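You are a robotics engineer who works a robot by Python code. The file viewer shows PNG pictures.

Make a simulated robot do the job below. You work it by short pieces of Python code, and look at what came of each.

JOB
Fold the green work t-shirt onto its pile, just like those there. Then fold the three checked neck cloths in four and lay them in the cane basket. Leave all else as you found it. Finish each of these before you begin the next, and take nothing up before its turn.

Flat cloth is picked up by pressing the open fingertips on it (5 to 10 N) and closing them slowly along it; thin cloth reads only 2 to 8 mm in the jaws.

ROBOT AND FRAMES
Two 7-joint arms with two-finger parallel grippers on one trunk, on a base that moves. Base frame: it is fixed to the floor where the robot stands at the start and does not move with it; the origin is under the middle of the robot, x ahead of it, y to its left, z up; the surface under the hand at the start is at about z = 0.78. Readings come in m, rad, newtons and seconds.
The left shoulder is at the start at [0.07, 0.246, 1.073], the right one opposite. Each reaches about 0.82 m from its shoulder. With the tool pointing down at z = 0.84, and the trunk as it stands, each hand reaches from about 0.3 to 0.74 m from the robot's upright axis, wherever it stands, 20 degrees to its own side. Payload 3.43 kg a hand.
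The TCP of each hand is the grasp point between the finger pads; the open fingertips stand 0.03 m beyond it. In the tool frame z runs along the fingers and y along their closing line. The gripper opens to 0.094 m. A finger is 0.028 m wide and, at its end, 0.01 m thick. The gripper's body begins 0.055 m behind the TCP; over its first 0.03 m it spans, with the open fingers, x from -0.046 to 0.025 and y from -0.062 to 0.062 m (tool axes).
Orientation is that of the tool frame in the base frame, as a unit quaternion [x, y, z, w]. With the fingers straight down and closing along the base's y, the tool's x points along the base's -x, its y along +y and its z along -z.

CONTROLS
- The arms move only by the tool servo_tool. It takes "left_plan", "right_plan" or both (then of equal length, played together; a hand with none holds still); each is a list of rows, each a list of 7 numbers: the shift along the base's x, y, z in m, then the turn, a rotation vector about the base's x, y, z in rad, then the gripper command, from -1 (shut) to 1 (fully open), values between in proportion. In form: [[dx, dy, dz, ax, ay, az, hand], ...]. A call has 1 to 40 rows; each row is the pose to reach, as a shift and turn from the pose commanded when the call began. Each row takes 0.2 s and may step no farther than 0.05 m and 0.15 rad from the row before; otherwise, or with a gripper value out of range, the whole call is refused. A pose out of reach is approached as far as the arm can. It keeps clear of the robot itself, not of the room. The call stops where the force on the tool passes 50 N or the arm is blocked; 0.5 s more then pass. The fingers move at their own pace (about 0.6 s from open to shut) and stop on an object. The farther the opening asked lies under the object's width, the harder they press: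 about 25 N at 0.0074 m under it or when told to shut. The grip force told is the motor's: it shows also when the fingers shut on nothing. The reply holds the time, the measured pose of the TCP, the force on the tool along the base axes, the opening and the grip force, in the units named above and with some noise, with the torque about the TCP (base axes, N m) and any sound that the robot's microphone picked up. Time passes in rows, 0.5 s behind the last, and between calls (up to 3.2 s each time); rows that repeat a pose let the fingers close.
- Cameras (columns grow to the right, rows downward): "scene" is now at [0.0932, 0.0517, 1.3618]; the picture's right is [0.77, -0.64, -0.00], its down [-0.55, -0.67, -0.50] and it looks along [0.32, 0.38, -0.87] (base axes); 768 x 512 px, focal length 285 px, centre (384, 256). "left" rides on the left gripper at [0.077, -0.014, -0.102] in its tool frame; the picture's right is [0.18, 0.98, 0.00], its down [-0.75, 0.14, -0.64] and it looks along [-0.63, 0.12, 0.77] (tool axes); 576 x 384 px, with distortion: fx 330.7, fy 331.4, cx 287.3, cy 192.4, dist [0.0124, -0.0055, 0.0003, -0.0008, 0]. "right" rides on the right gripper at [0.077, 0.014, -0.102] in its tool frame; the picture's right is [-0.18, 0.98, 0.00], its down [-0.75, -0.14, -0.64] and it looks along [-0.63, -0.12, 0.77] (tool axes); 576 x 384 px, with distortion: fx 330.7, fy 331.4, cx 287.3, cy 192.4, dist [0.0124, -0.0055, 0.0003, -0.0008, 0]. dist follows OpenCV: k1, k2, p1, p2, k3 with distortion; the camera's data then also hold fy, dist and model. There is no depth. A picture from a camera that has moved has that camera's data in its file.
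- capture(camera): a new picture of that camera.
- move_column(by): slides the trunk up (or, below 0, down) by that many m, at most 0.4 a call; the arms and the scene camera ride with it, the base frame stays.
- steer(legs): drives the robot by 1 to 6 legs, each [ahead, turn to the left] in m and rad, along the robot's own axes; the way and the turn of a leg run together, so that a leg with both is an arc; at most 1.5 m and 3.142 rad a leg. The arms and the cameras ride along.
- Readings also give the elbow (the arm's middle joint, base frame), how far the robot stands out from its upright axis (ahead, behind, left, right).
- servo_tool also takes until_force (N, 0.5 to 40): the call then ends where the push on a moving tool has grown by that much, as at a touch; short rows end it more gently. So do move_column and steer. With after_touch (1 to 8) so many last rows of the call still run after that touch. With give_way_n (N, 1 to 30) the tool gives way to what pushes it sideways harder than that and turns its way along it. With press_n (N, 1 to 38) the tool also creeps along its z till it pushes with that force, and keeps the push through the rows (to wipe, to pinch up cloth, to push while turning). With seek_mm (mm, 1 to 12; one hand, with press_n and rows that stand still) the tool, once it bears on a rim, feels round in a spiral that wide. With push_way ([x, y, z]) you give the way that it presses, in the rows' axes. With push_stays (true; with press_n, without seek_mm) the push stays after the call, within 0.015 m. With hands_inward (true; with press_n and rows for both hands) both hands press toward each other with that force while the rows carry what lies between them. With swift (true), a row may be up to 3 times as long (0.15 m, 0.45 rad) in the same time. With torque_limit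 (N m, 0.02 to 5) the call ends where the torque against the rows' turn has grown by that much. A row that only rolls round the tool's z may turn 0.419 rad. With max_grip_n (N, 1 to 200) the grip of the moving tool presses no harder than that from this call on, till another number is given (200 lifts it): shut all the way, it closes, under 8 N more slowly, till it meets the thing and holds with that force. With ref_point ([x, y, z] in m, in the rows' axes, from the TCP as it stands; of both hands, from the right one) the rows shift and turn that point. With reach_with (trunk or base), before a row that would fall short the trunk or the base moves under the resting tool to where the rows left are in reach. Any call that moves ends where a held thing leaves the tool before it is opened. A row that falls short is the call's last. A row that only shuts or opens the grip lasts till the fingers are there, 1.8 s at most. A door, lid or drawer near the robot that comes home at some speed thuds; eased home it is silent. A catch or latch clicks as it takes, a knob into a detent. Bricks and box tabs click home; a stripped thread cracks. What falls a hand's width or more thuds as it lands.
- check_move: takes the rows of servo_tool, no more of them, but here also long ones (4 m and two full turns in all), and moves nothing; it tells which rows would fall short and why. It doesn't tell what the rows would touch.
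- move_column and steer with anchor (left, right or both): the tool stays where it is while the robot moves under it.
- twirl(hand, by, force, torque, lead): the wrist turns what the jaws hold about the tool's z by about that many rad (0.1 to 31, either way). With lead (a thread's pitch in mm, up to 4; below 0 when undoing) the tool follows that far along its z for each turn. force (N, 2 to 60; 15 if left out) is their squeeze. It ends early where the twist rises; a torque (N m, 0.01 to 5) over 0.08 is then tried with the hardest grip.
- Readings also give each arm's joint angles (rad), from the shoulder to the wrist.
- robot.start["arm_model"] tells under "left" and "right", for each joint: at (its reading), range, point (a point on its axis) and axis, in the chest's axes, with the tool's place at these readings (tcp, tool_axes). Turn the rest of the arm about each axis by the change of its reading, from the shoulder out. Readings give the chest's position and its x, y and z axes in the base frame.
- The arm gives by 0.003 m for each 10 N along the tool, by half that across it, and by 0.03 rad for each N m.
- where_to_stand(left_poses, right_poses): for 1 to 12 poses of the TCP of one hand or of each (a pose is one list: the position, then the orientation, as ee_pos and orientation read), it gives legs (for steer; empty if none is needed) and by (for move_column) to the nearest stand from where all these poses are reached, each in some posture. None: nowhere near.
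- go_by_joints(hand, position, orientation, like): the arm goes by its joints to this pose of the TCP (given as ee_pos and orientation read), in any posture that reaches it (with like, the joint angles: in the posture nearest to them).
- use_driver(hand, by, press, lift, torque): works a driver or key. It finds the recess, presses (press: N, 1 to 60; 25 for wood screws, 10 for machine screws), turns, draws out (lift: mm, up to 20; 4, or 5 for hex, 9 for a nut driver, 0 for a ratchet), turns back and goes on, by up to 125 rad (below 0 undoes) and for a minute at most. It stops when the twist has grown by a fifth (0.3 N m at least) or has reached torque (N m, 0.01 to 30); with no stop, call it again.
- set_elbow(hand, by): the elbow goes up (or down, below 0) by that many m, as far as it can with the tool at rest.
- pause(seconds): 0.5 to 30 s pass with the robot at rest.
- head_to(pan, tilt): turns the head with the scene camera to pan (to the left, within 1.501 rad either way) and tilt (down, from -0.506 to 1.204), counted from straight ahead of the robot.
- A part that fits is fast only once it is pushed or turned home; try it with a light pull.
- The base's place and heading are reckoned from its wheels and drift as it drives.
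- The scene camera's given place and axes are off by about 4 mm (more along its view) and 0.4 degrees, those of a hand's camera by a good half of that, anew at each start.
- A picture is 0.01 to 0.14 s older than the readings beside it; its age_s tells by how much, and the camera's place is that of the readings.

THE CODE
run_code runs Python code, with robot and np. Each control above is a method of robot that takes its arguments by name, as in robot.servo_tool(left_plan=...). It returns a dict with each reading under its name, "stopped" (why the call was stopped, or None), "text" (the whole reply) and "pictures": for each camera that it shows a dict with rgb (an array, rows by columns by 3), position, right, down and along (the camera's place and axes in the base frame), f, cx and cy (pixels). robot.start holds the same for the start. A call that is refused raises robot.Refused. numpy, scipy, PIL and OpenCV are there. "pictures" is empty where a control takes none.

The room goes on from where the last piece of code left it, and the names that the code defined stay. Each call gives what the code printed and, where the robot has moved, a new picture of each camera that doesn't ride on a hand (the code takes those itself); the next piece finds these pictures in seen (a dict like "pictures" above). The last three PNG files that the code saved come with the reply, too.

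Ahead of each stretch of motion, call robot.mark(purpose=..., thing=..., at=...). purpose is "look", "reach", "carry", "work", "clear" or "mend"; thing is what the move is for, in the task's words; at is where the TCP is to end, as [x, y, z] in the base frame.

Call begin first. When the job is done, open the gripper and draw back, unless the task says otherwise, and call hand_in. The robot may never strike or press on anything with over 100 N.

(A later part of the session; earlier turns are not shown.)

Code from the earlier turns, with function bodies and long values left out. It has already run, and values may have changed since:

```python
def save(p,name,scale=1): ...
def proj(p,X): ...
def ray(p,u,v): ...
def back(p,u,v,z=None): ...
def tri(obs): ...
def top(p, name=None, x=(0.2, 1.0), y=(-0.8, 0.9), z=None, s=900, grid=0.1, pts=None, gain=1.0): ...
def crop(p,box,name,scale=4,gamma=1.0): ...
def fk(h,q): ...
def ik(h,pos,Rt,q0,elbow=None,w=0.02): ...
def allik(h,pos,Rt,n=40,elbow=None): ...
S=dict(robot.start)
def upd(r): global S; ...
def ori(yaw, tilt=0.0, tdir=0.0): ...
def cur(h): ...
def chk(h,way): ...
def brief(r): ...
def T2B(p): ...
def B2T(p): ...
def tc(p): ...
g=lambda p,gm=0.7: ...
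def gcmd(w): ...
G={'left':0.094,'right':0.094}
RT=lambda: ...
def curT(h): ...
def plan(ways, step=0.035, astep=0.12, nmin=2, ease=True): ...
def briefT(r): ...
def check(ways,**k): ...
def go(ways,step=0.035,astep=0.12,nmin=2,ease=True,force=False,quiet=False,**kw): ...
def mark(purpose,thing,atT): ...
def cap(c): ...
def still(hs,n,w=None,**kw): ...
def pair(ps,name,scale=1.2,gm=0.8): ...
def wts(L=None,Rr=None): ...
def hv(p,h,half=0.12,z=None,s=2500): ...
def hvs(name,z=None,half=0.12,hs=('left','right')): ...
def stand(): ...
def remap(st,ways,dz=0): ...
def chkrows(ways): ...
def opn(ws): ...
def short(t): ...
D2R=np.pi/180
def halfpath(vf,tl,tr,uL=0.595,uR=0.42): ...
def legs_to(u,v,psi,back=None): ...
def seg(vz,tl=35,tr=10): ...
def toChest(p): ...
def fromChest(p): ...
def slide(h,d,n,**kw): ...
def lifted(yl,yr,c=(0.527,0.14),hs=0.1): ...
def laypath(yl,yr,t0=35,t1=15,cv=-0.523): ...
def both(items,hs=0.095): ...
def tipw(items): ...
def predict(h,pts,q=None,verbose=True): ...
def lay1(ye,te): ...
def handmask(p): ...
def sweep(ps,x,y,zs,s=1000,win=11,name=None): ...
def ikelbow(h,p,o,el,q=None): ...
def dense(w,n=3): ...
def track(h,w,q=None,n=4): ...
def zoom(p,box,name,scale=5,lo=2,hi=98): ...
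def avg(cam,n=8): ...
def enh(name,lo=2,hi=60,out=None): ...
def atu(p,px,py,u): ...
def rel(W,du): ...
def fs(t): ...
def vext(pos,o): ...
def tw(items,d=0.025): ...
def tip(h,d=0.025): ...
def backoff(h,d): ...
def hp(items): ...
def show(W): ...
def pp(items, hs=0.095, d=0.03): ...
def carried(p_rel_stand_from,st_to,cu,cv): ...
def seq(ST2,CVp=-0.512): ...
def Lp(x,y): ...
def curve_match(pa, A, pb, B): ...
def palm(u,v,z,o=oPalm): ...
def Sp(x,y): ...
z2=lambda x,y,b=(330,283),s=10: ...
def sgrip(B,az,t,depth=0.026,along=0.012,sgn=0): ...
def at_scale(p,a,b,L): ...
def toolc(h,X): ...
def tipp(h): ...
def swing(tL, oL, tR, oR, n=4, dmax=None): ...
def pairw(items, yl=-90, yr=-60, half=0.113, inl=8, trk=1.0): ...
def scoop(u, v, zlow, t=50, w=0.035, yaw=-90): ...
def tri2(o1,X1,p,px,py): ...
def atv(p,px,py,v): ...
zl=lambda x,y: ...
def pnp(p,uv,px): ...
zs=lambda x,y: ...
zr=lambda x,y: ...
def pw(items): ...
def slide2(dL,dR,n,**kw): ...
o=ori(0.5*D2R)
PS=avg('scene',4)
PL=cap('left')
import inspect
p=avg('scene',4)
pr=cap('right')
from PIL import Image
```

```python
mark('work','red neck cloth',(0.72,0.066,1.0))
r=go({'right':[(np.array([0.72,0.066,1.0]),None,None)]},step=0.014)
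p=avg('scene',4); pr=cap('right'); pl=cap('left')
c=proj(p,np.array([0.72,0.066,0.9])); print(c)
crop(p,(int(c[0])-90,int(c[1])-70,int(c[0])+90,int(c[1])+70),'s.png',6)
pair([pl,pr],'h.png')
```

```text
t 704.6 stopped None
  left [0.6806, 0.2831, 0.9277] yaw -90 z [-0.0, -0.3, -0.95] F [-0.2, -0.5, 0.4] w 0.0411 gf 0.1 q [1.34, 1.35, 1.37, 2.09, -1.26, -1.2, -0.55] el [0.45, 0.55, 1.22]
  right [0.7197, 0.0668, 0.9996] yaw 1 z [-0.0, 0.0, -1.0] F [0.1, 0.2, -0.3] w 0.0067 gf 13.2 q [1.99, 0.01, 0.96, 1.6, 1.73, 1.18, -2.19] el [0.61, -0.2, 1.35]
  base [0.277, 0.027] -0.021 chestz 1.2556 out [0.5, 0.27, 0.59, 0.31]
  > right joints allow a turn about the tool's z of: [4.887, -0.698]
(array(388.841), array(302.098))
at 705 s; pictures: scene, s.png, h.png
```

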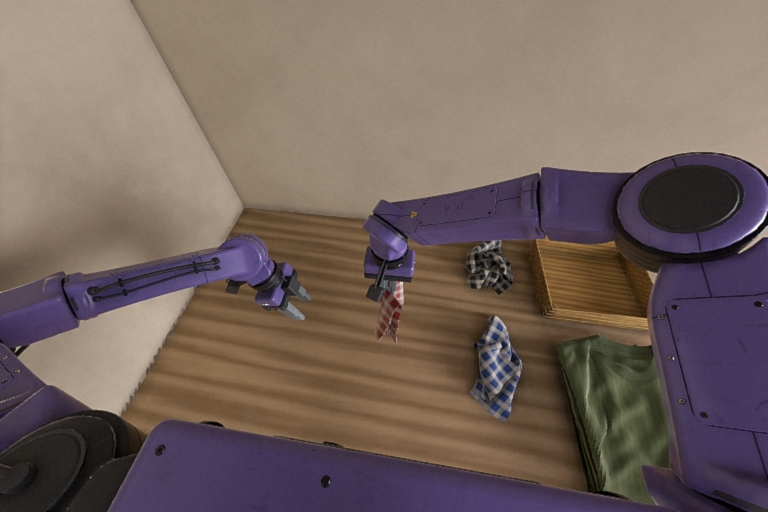

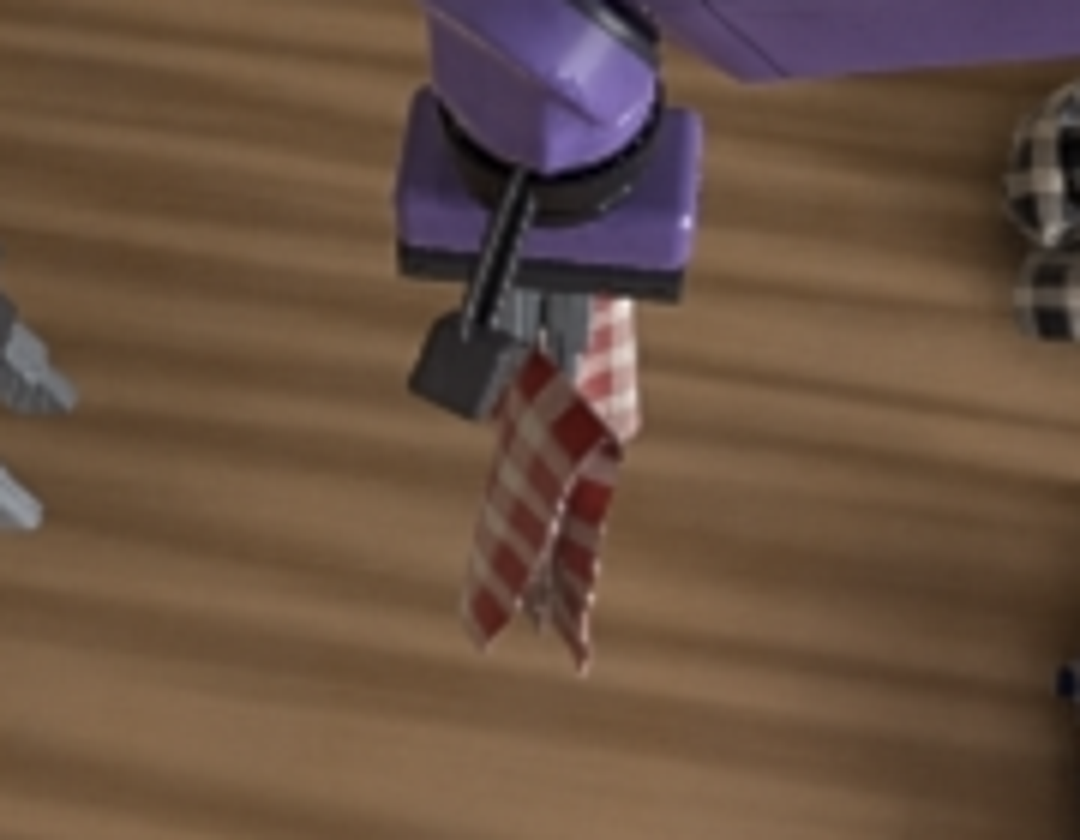

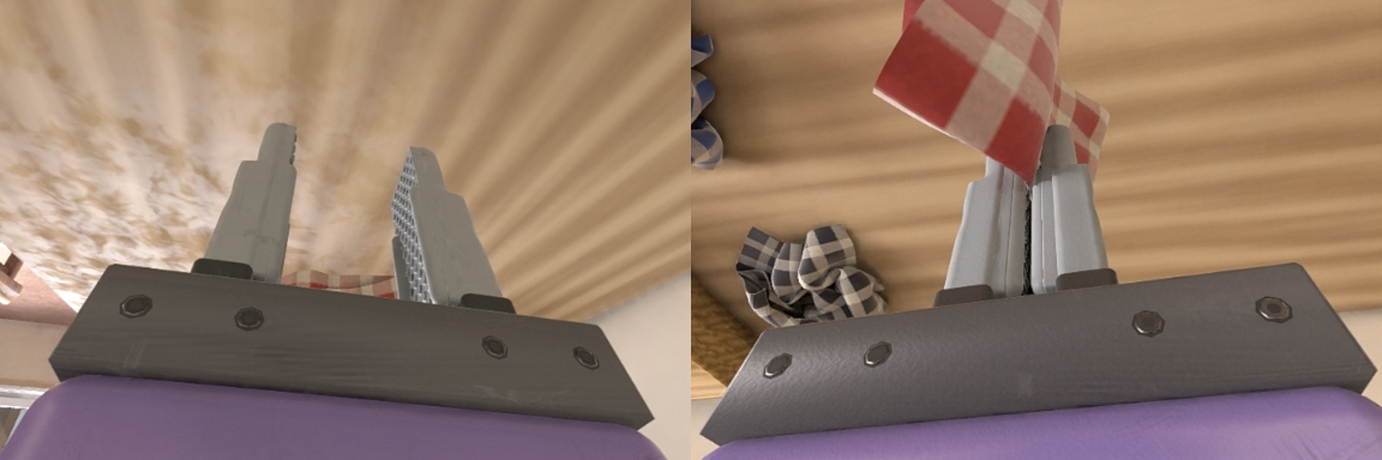

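```python
p=avg('scene',8)
crop(p,(515,220,675,345),'b.png',7)
top(p,'t.png',x=(0.7,1.15),y=(-0.75,-0.25),z=0.85,s=1800,grid=0.05)
top(p,'t2.png',x=(0.7,1.15),y=(-0.75,-0.25),z=0.785,s=1800,grid=0.05)
```

```text
at 706 s; pictures: b.png, t.png, t2.png
```

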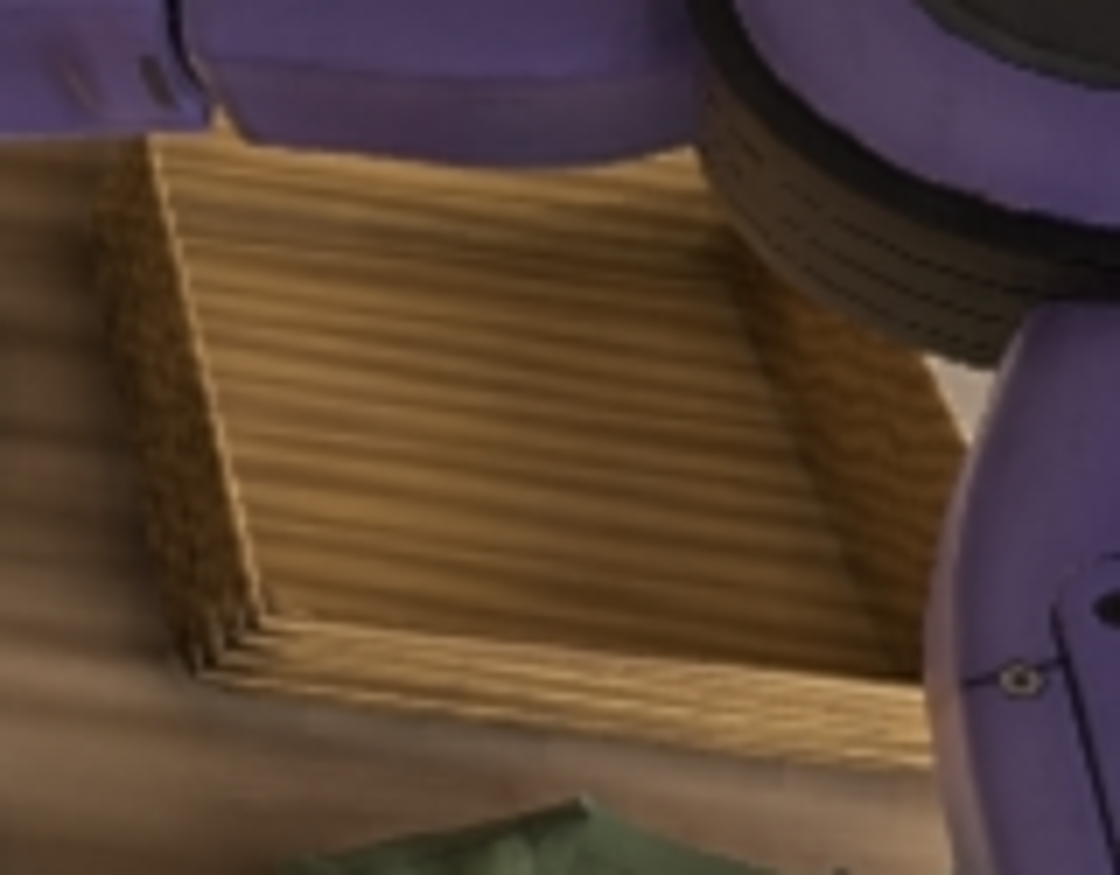

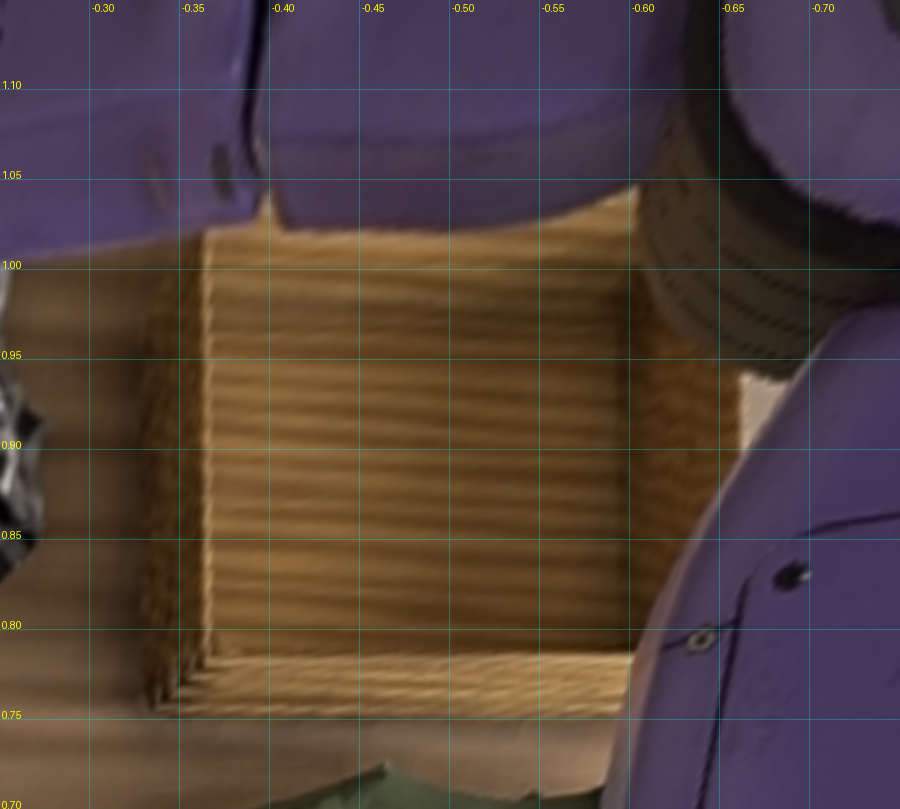

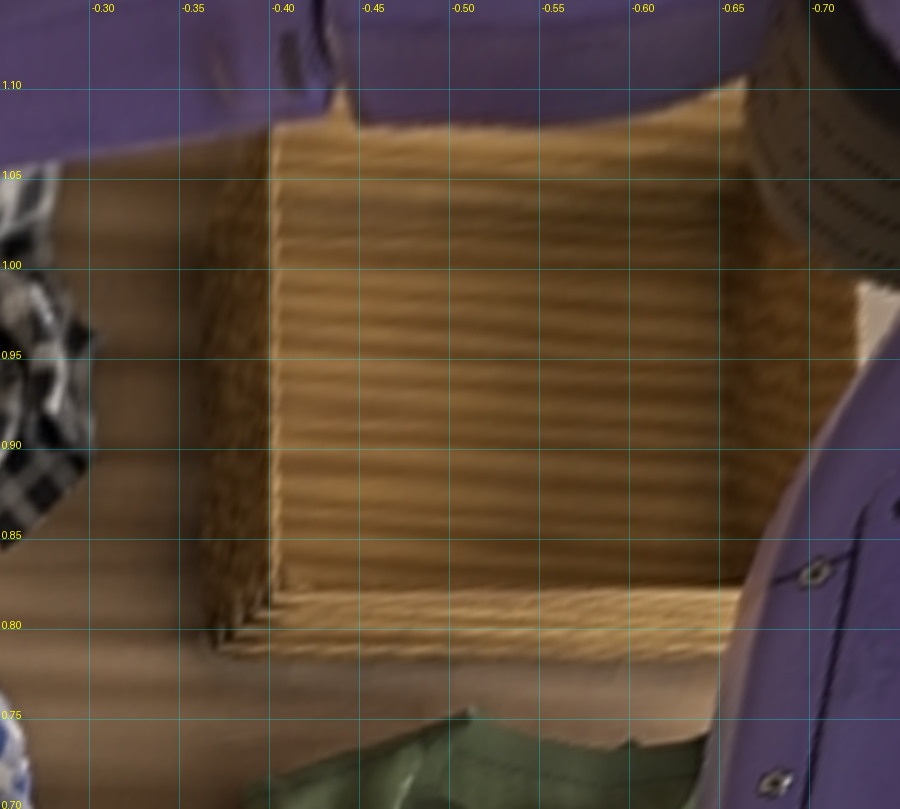

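```python
vb=-0.505
def bw(items,v=vb,yaw=-90,az=0):
    return tw([(np.array([u,v,z]),ori(yaw*D2R,t*D2R,az*D2R),None) for u,z,t in items],0.03)
print(np.round(ori(-90*D2R,30*D2R,0).as_matrix(),2))
carry=tw([(np.array([0.80,-0.10,1.01]),ori(-30*D2R,8*D2R,0),None),(np.array([0.92,-0.35,1.01]),ori(-70*D2R,20*D2R,0),None),(np.array([0.99,vb,0.96]),ori(-90*D2R,28*D2R,0),None)],0.03)
lay=bw([(1.01,0.90,30),(0.985,0.87,30),(0.95,0.835,30),(0.925,0.803,30)])
print(check({'right':carry+lay}))
try:
    print(track('right',[curT('right')]+[(a,b) for a,b,c in carry+lay]))
except Exception as e: print(e)
```

```text
[[-0.    0.87  0.5 ]
 [ 1.    0.    0.  ]
 [-0.    0.5  -0.87]]
26 rows: right hand would fall short: row 20, 21, 22 (row 20: the arm is stretched; short by 0.003 m and 0.0 rad; another posture of the arm reaches the last pose; with reach_with the robot looks for a place from which the rows are in reach)
[ 0.8  -0.1   1.04] [ 2.17  0.41  0.77  1.76  1.66  1.1  -1.89] 0.0 el [ 0.58 -0.32  1.39]
[ 0.91 -0.35  1.04] [ 2.09  0.77  0.64  1.37  1.69  0.95 -1.8 ] 0.0 el [ 0.54 -0.41  1.34]
[ 0.98 -0.5   0.99] [ 1.53  0.64  0.96  0.41  2.09  0.99 -2.25] 0.0 el [ 0.58 -0.38  1.23]
[ 1.   -0.5   0.93] [ 1.33  0.52  1.14  0.19  2.12  0.86 -2.33] 0.014 el [ 0.59 -0.35  1.18]
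[ 0.97 -0.5   0.9 ] [ 1.26  0.54  1.22  0.19  2.1   0.85 -2.36] 0.006 el [ 0.59 -0.35  1.16]
[ 0.94 -0.5   0.86] [ 1.26  0.73  1.19  0.53  2.06  0.68 -2.19] 0.0 el [ 0.56 -0.4   1.17]
[ 0.91 -0.5   0.83] [ 1.22  0.79  1.18  0.64  2.06  0.57 -2.14] 0.0 el [ 0.54 -0.41  1.17]
[ 1.217  0.792  1.183  0.645  2.062  0.575 -2.14 ]
at 706 s; pictures: scene
```

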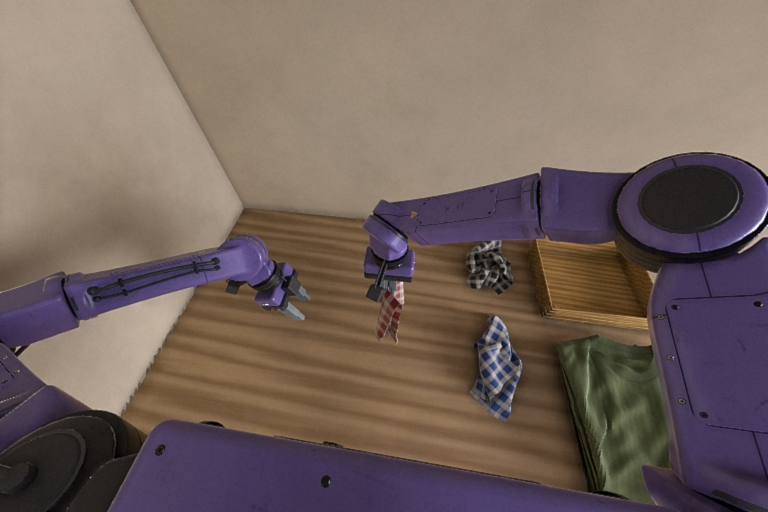

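```python
vb=-0.495
carry=tw([(np.array([0.80,-0.10,1.01]),ori(-30*D2R,8*D2R,0),None),(np.array([0.91,-0.34,1.01]),ori(-70*D2R,22*D2R,0),None),(np.array([0.965,-0.46,0.985]),ori(-87*D2R,32*D2R,0),None),(np.array([0.98,vb,0.925]),ori(-90*D2R,36*D2R,0),None)],0.03)
lay=bw([(0.98,0.895,36),(0.965,0.865,36),(0.94,0.83,34),(0.92,0.803,30)],v=vb)
c=check({'right':carry+lay}); print(c)
if 'short' not in c:
    mark('carry','red neck cloth',(0.905,vb,0.83))
    r=go({'right':carry},step=0.03)
    p=avg('scene',4); pr=cap('right')
    crop(p,(515,200,695,345),'b.png',6)
    pair([pr],'h.png',2)
```

```text
25 rows: every row is in reach
t 711.0 stopped None
  left [0.6807, 0.283, 0.9277] yaw -90 z [-0.0, -0.3, -0.95] F [-0.6, -0.7, 0.3] w 0.0411 gf 0.0 q [1.34, 1.35, 1.37, 2.09, -1.26, -1.2, -0.55] el [0.45, 0.55, 1.22]
  right [0.9627, -0.4954, 0.9494] yaw -90 z [0.59, 0.0, -0.81] F [0.1, 1.3, -1.1] w 0.0063 gf 12.6 q [1.54, 0.83, 0.98, 0.79, 2.05, 0.61, -2.02] el [0.55, -0.42, 1.23]
  base [0.277, 0.027] -0.021 chestz 1.2555 out [0.72, 0.27, 0.59, 0.57]
  > right joints allow a turn about the tool's z of: [5.236, -1.047]
at 711 s; pictures: scene, b.png, h.png
```

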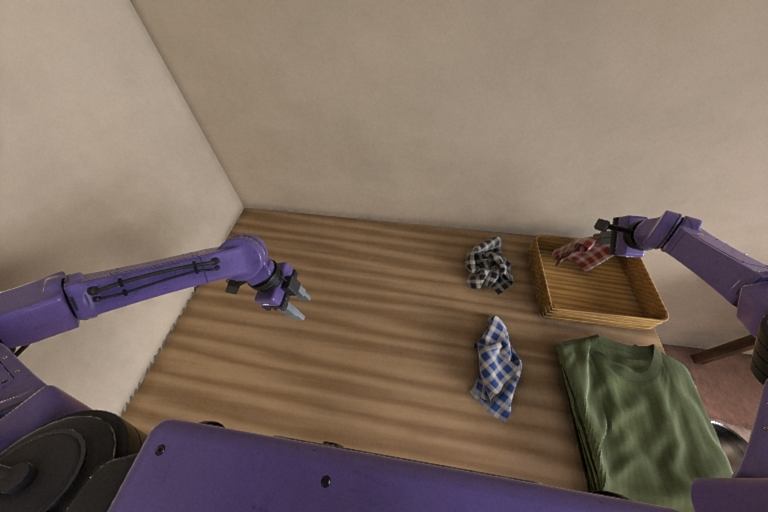

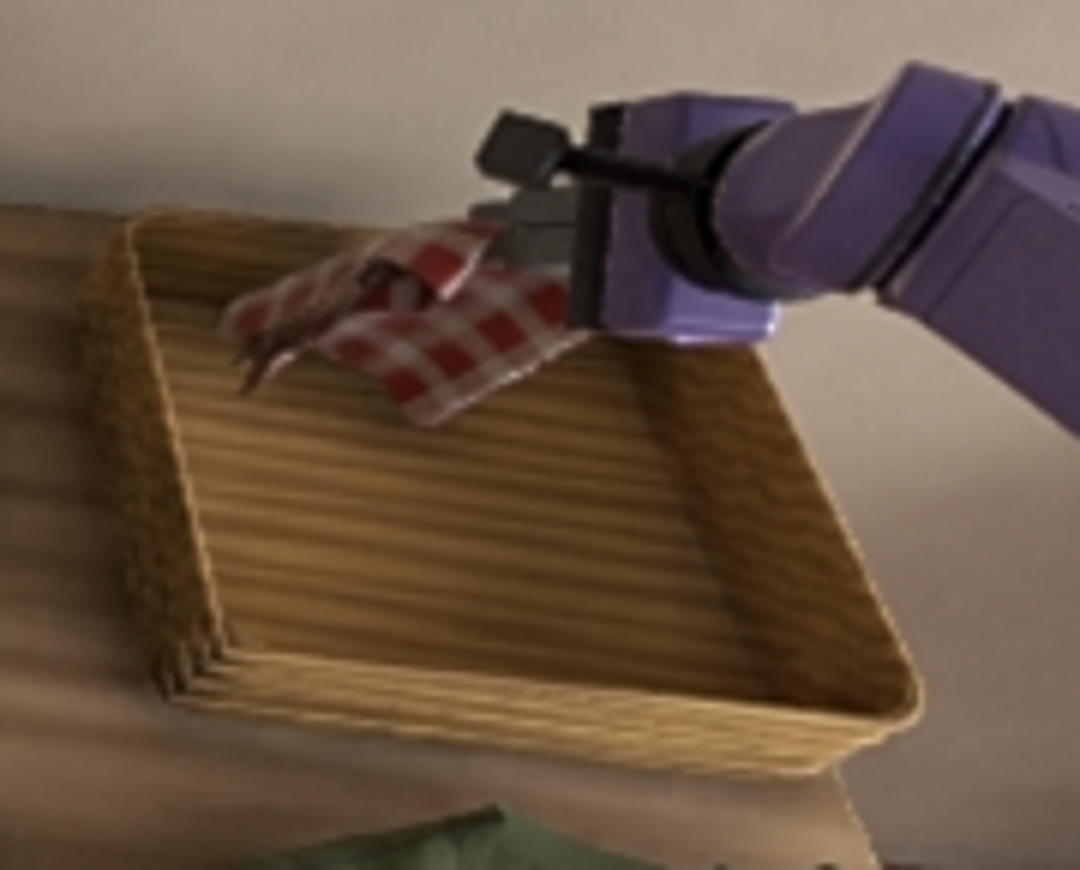

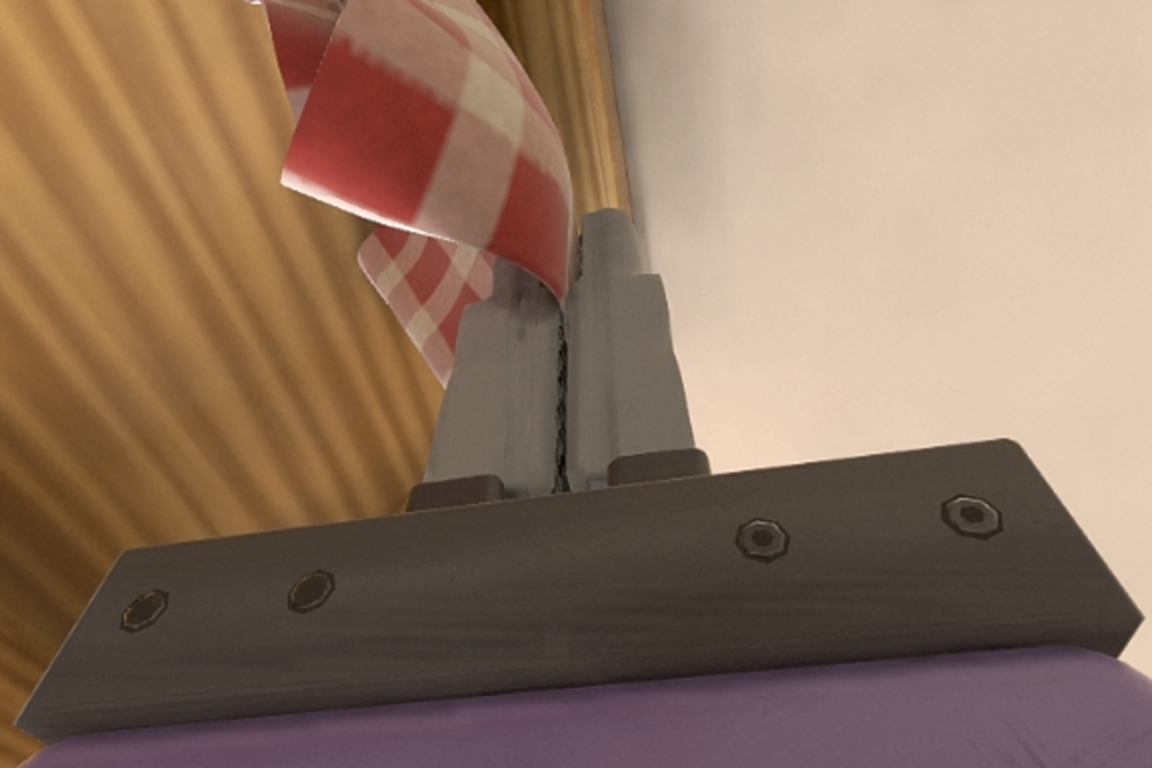

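```python
for px in [(555,265),(586.7,270.8),(552,254)]:
    print([np.round(back(p,px[0],px[1],z),3) for z in (0.80,0.82)])
lay1=bw([(0.978,0.897,36),(0.962,0.868,36),(0.945,0.845,35)],v=vb)
r=go({'right':lay1},step=0.012)
p=avg('scene',4); pr=cap('right')
crop(p,(515,200,695,345),'b.png',6)
pair([pr],'h.png',2)
```

```text
[array([ 0.966, -0.433,  0.8  ]), array([ 0.951, -0.421,  0.82 ])]
[array([ 0.956, -0.526,  0.8  ]), array([ 0.942, -0.511,  0.82 ])]
[array([ 1.009, -0.433,  0.8  ]), array([ 0.993, -0.42 ,  0.82 ])]
t 713.8 stopped None
  left [0.6807, 0.2829, 0.9277] yaw -90 z [-0.0, -0.3, -0.95] F [-0.5, -0.6, 0.3] w 0.0411 gf 0.1 q [1.34, 1.35, 1.37, 2.09, -1.26, -1.2, -0.55] el [0.45, 0.55, 1.22]
  right [0.9274, -0.4949, 0.87] yaw -90 z [0.58, 0.0, -0.82] F [1.0, 1.1, -1.0] w 0.0063 gf 12.7 q [1.37, 0.86, 1.03, 0.83, 2.09, 0.44, -2.01] el [0.54, -0.43, 1.19]
  base [0.277, 0.027] -0.021 chestz 1.2555 out [0.69, 0.27, 0.59, 0.57]
  > right joints allow a turn about the tool's z of: [5.236, -1.047]
at 714 s; pictures: scene, b.png, h.png
```

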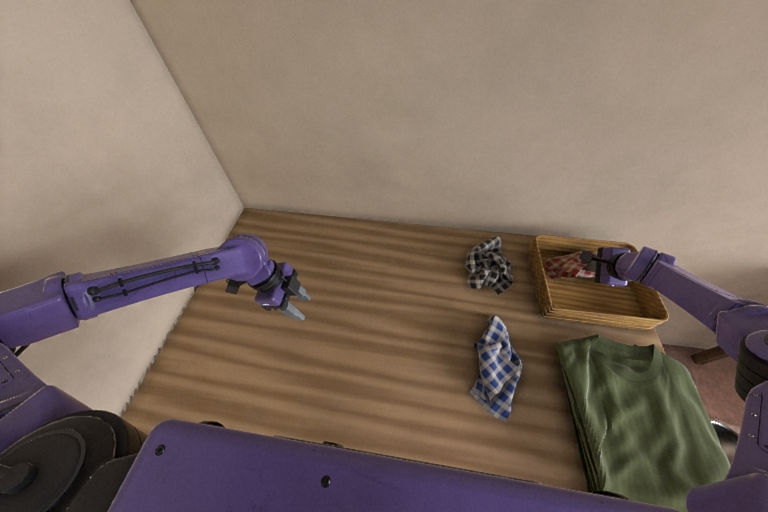

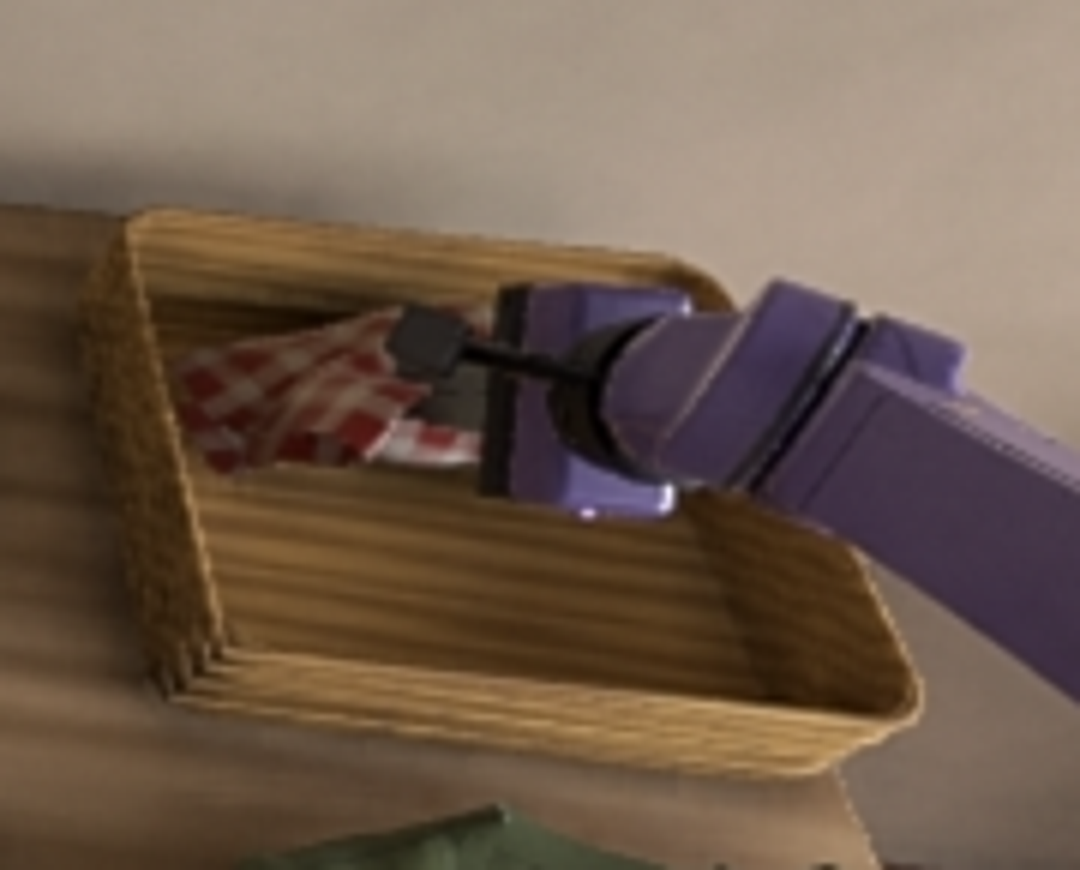

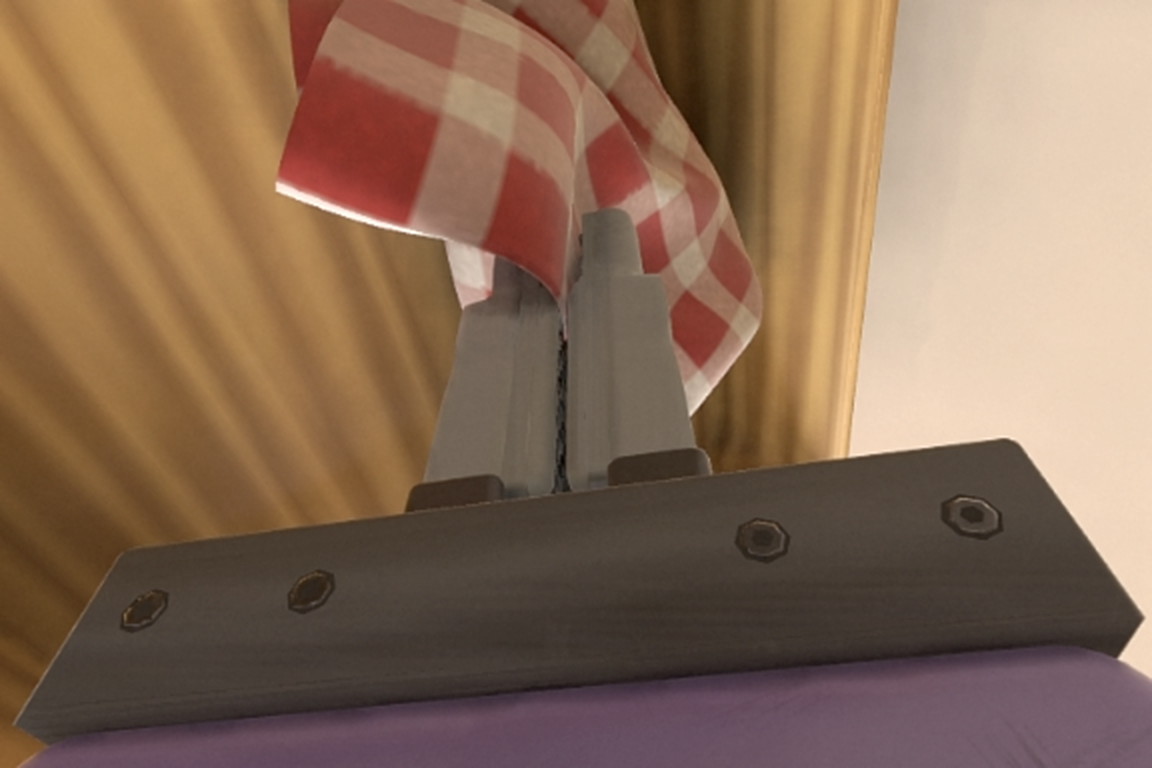

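```python
lay2=bw([(0.915,0.848,33),(0.88,0.84,27)],v=vb-0.005)
r=go({'right':lay2},step=0.012)
p=avg('scene',6); pr=cap('right')
crop(p,(525,225,645,325),'b.png',9,0.8)
pair([pr],'h.png',2)
```

```text
t 715.9 stopped None
  left [0.6807, 0.2829, 0.9277] yaw -90 z [-0.0, -0.3, -0.95] F [-0.7, -0.5, 0.0] w 0.0411 gf 0.0 q [1.34, 1.35, 1.37, 2.09, -1.26, -1.19, -0.55] el [0.45, 0.55, 1.22]
  right [0.8662, -0.5001, 0.8667] yaw -90 z [0.46, -0.01, -0.89] F [1.0, 0.0, -1.3] w 0.0063 gf 13.0 q [1.58, 0.99, 0.77, 1.1, 1.95, 0.48, -1.82] el [0.51, -0.45, 1.23]
  base [0.277, 0.027] -0.021 chestz 1.256 out [0.63, 0.27, 0.59, 0.57]
  > right joints allow a turn about the tool's z of: [5.236, -1.222]
at 716 s; pictures: scene, b.png, h.png
```

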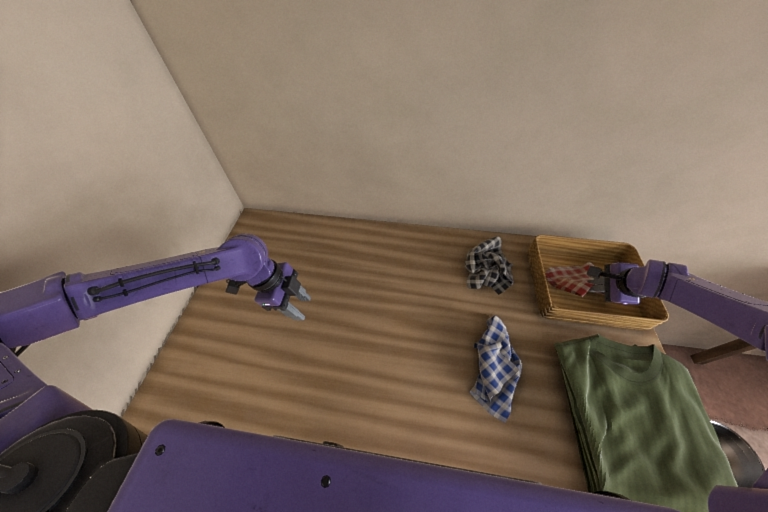

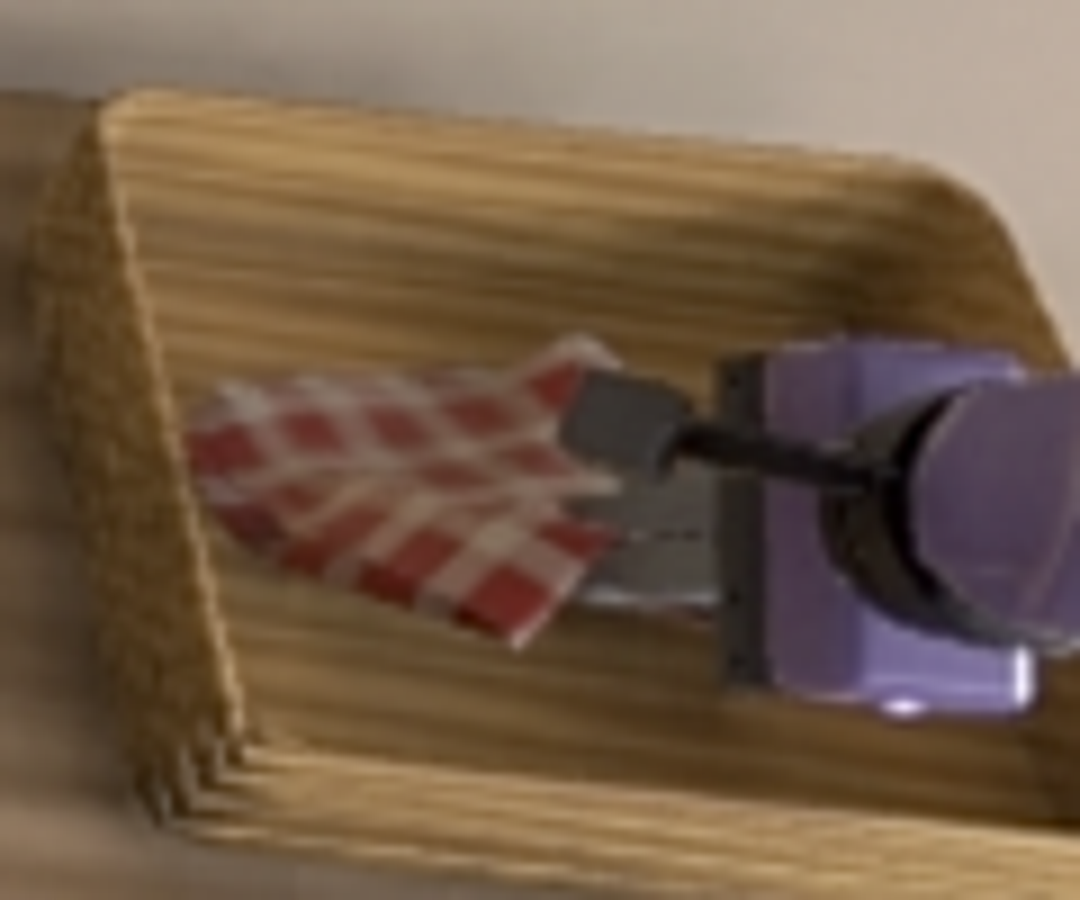

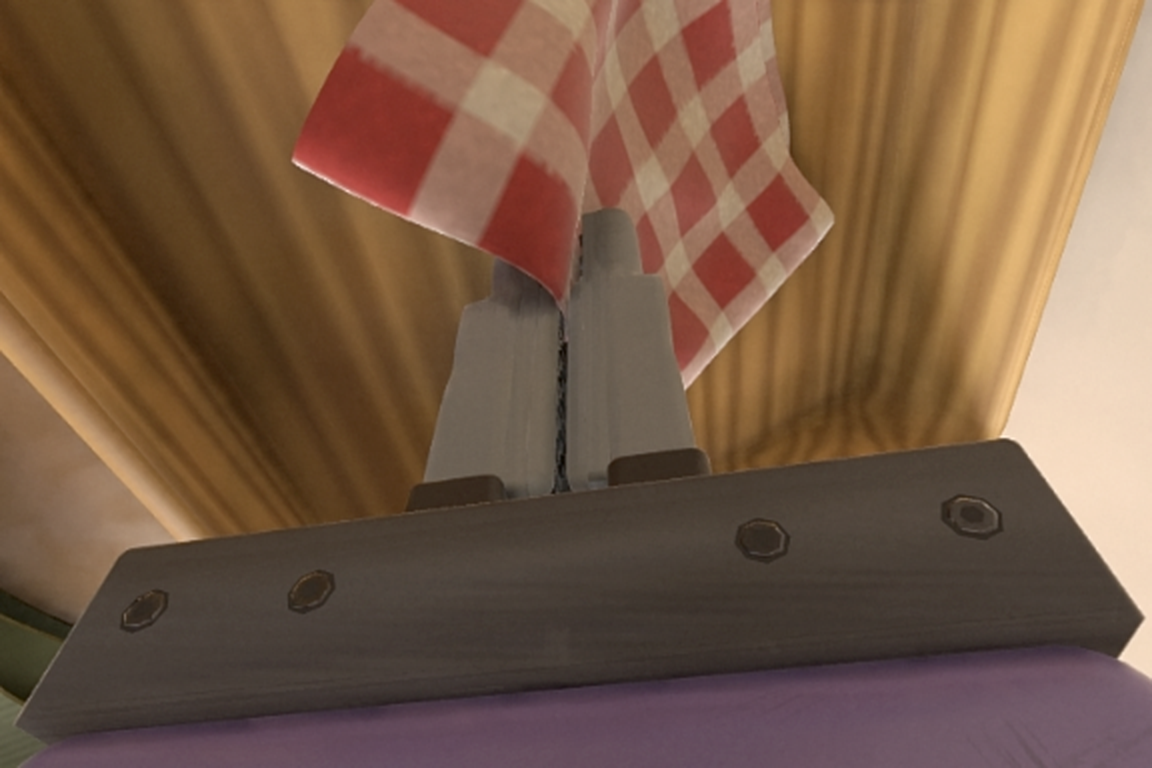

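```python
for px in [(830,215),(790,150),(770,0)]:
    print([np.round(back(pr,px[0]/2,px[1]/2,z),3) for z in (0.79,0.80,0.81)])
for px in [(580,335),(500,370),(230,385),(185,440),(240,545),(515,645)]:
    print([np.round(back(p,525+px[0]/9,225+px[1]/9,z),3) for z in (0.79,0.80,0.81,0.84)])
p=avg('scene',16)
zoom(p,(538,252,608,307),'z.png',14)
top(pr,'t.png',x=(0.8,1.08),y=(-0.68,-0.38),z=0.795,s=3000,grid=0.05)
```

```text
[array([ 1.007, -0.552,  0.79 ]), array([ 0.997, -0.544,  0.8  ]), array([ 0.987, -0.537,  0.81 ])]
[array([ 0.987, -0.52 ,  0.79 ]), array([ 0.978, -0.514,  0.8  ]), array([ 0.969, -0.508,  0.81 ])]
[array([ 0.978, -0.472,  0.79 ]), array([ 0.969, -0.469,  0.8  ]), array([ 0.961, -0.466,  0.81 ])]
[array([ 1.   , -0.552,  0.79 ]), array([ 0.992, -0.544,  0.8  ]), array([ 0.984, -0.537,  0.81 ]), array([ 0.96 , -0.513,  0.84 ])]
[array([ 0.98, -0.52,  0.79]), array([ 0.973, -0.512,  0.8  ]), array([ 0.965, -0.505,  0.81 ]), array([ 0.942, -0.483,  0.84 ])]
[array([ 0.961, -0.424,  0.79 ]), array([ 0.954, -0.417,  0.8  ]), array([ 0.946, -0.411,  0.81 ]), array([ 0.924, -0.393,  0.84 ])]
[array([ 0.935, -0.403,  0.79 ]), array([ 0.928, -0.397,  0.8  ]), array([ 0.921, -0.392,  0.81 ]), array([ 0.9  , -0.374,  0.84 ])]
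[array([ 0.895, -0.413,  0.79 ]), array([ 0.888, -0.408,  0.8  ]), array([ 0.882, -0.402,  0.81 ]), array([ 0.862, -0.384,  0.84 ])]
[array([ 0.867, -0.495,  0.79 ]), array([ 0.861, -0.488,  0.8  ]), array([ 0.855, -0.481,  0.81 ]), array([ 0.836, -0.46 ,  0.84 ])]
at 716 s; pictures: z.png, t.png
```

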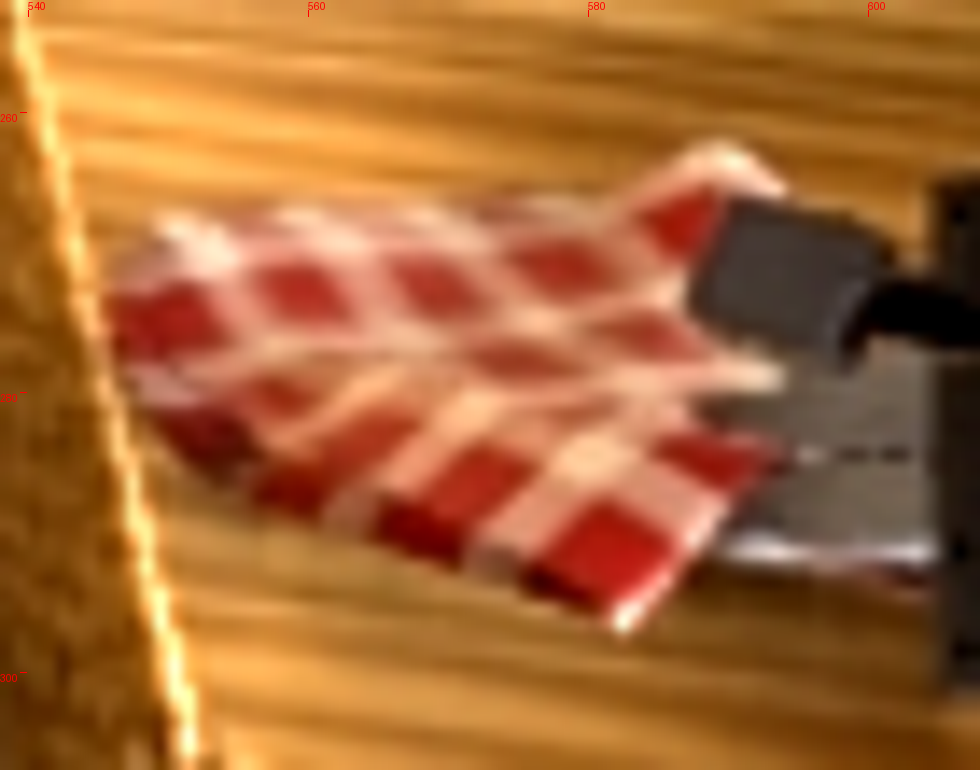

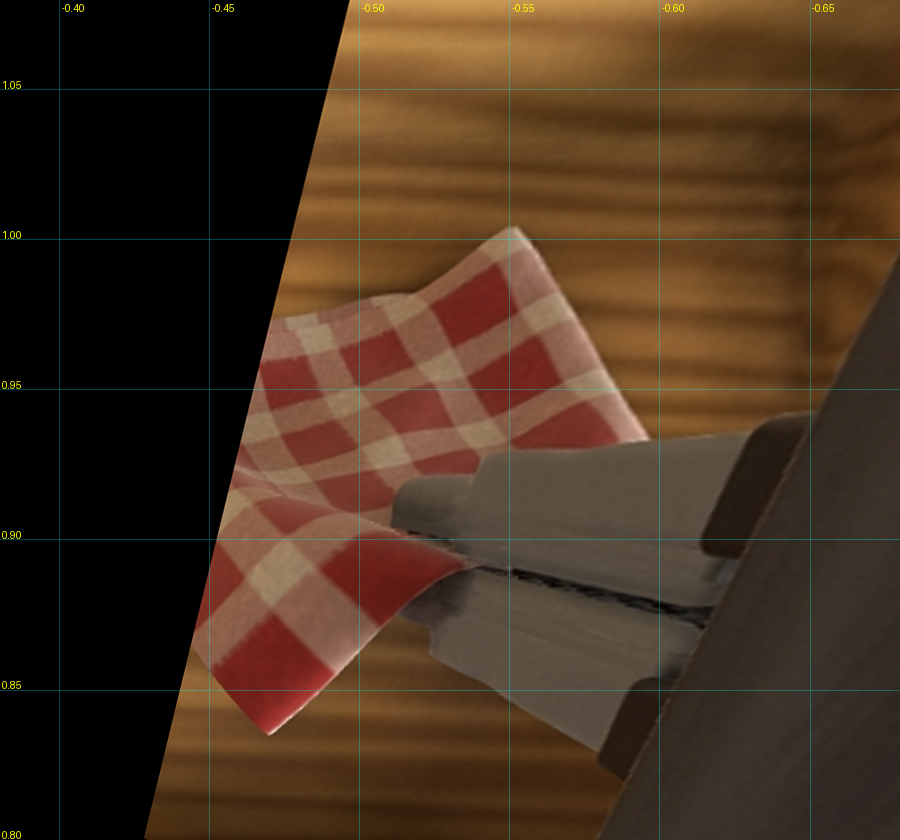

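```python
lay3=tw([(np.array([0.875,-0.512,0.824]),ori(-90*D2R,24*D2R,0),None),(np.array([0.873,-0.526,0.808]),ori(-90*D2R,21*D2R,0),None)],0.03)
r=go({'right':lay3},step=0.008)
p=avg('scene',12); pr=cap('right')
zoom(p,(538,252,628,317),'z.png',11)
pair([pr],'h.png',2)
```

```text
t 718.3 stopped None
  left [0.6807, 0.2829, 0.9277] yaw -90 z [-0.0, -0.3, -0.95] F [-0.4, -0.6, 0.3] w 0.0411 gf 0.0 q [1.34, 1.35, 1.37, 2.09, -1.26, -1.19, -0.55] el [0.45, 0.55, 1.22]
  right [0.8627, -0.5257, 0.8357] yaw -90 z [0.35, 0.0, -0.93] F [0.1, 1.1, -0.5] w 0.0063 gf 13.0 q [1.38, 0.88, 0.91, 0.8, 2.1, 0.68, -2.11] el [0.53, -0.43, 1.2]
  base [0.277, 0.027] -0.021 chestz 1.256 out [0.62, 0.27, 0.59, 0.6]
  > right joints allow a turn about the tool's z of: [5.411, -0.873]
at 718 s; pictures: scene, z.png, h.png
```

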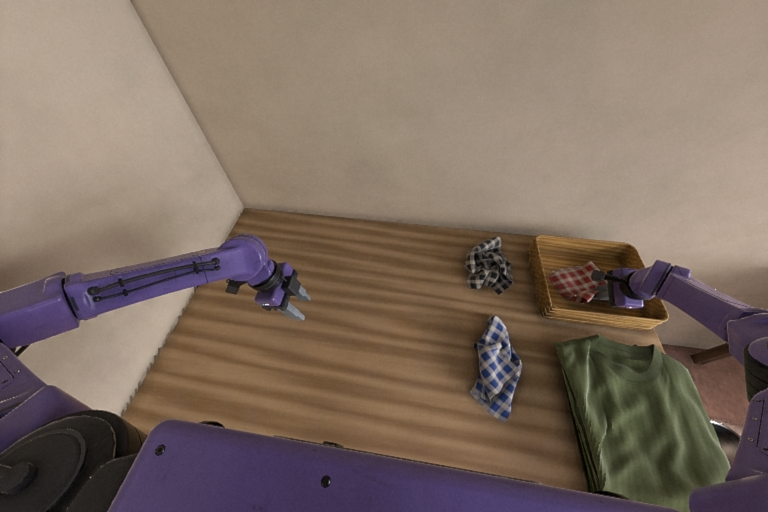

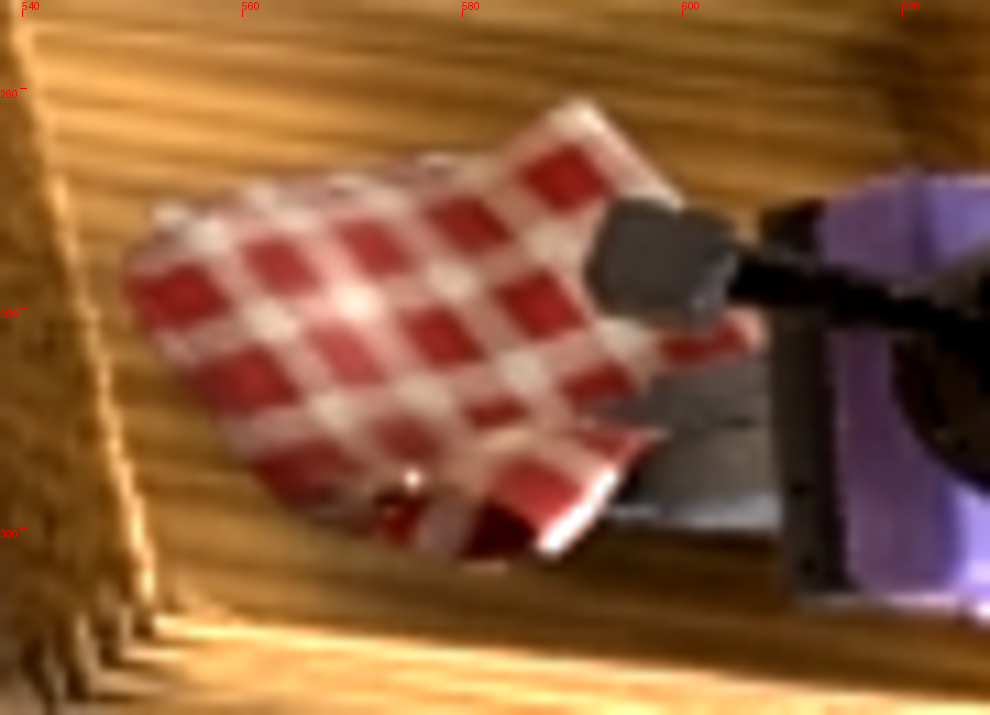

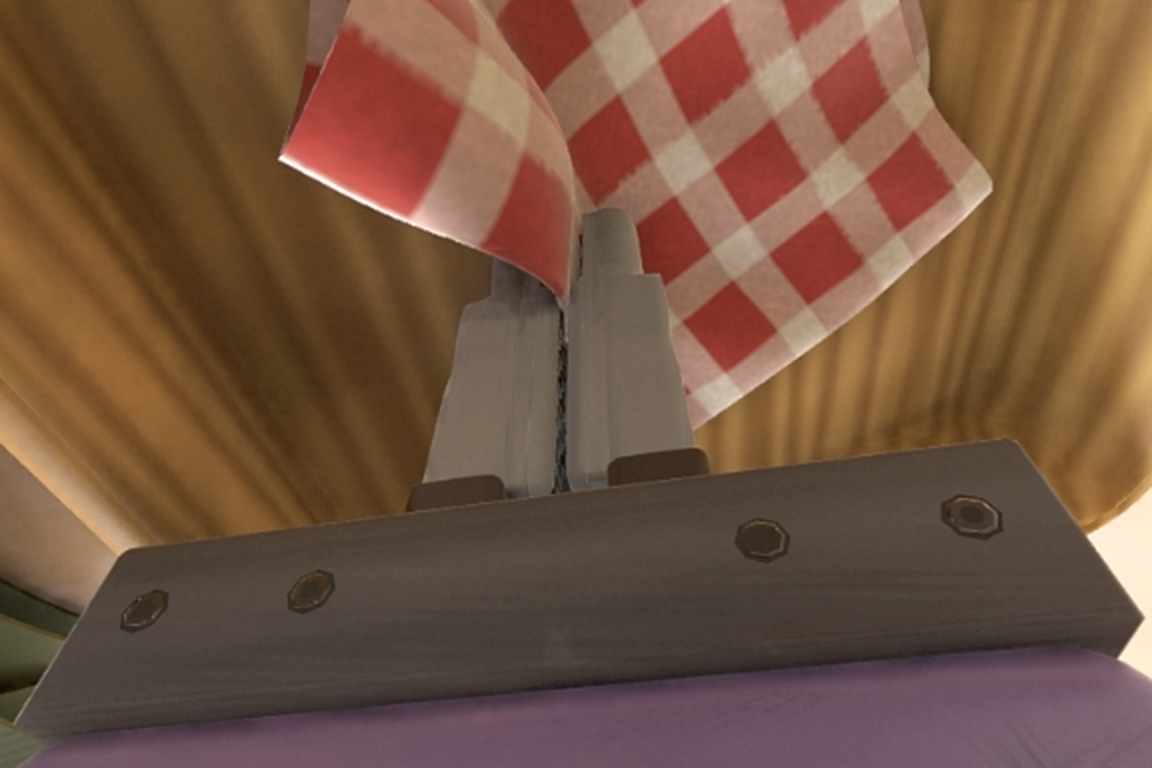

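```python
mark('clear','red neck cloth',(0.83,-0.53,0.94))
opn({'right':0.024})
r=go({'right':tw([(np.array([0.856,-0.532,0.845]),ori(-90*D2R,21*D2R,0),None),(np.array([0.84,-0.535,0.91]),ori(-90*D2R,18*D2R,0),0.04)],0.03)},step=0.014)
p=avg('scene',12); pr=cap('right')
zoom(p,(538,252,628,317),'z.png',11)
pair([pr],'h.png',2)
```

```text
t 721.4 stopped None
  left [0.6807, 0.2829, 0.9277] yaw -90 z [-0.0, -0.3, -0.95] F [-0.6, -0.4, 0.3] w 0.0411 gf 0.2 q [1.34, 1.35, 1.37, 2.09, -1.26, -1.19, -0.55] el [0.45, 0.55, 1.22]
  right [0.8309, -0.5358, 0.9382] yaw -90 z [0.31, -0.0, -0.95] F [0.4, 0.7, -1.7] w 0.0403 gf 0.1 q [1.86, 1.12, 0.67, 1.19, 1.8, 0.86, -1.94] el [0.48, -0.47, 1.27]
  base [0.277, 0.027] -0.021 chestz 1.2566 out [0.6, 0.27, 0.59, 0.61]
  > right joints allow a turn about the tool's z of: [5.236, -1.047]
at 721 s; pictures: scene, z.png, h.png
```

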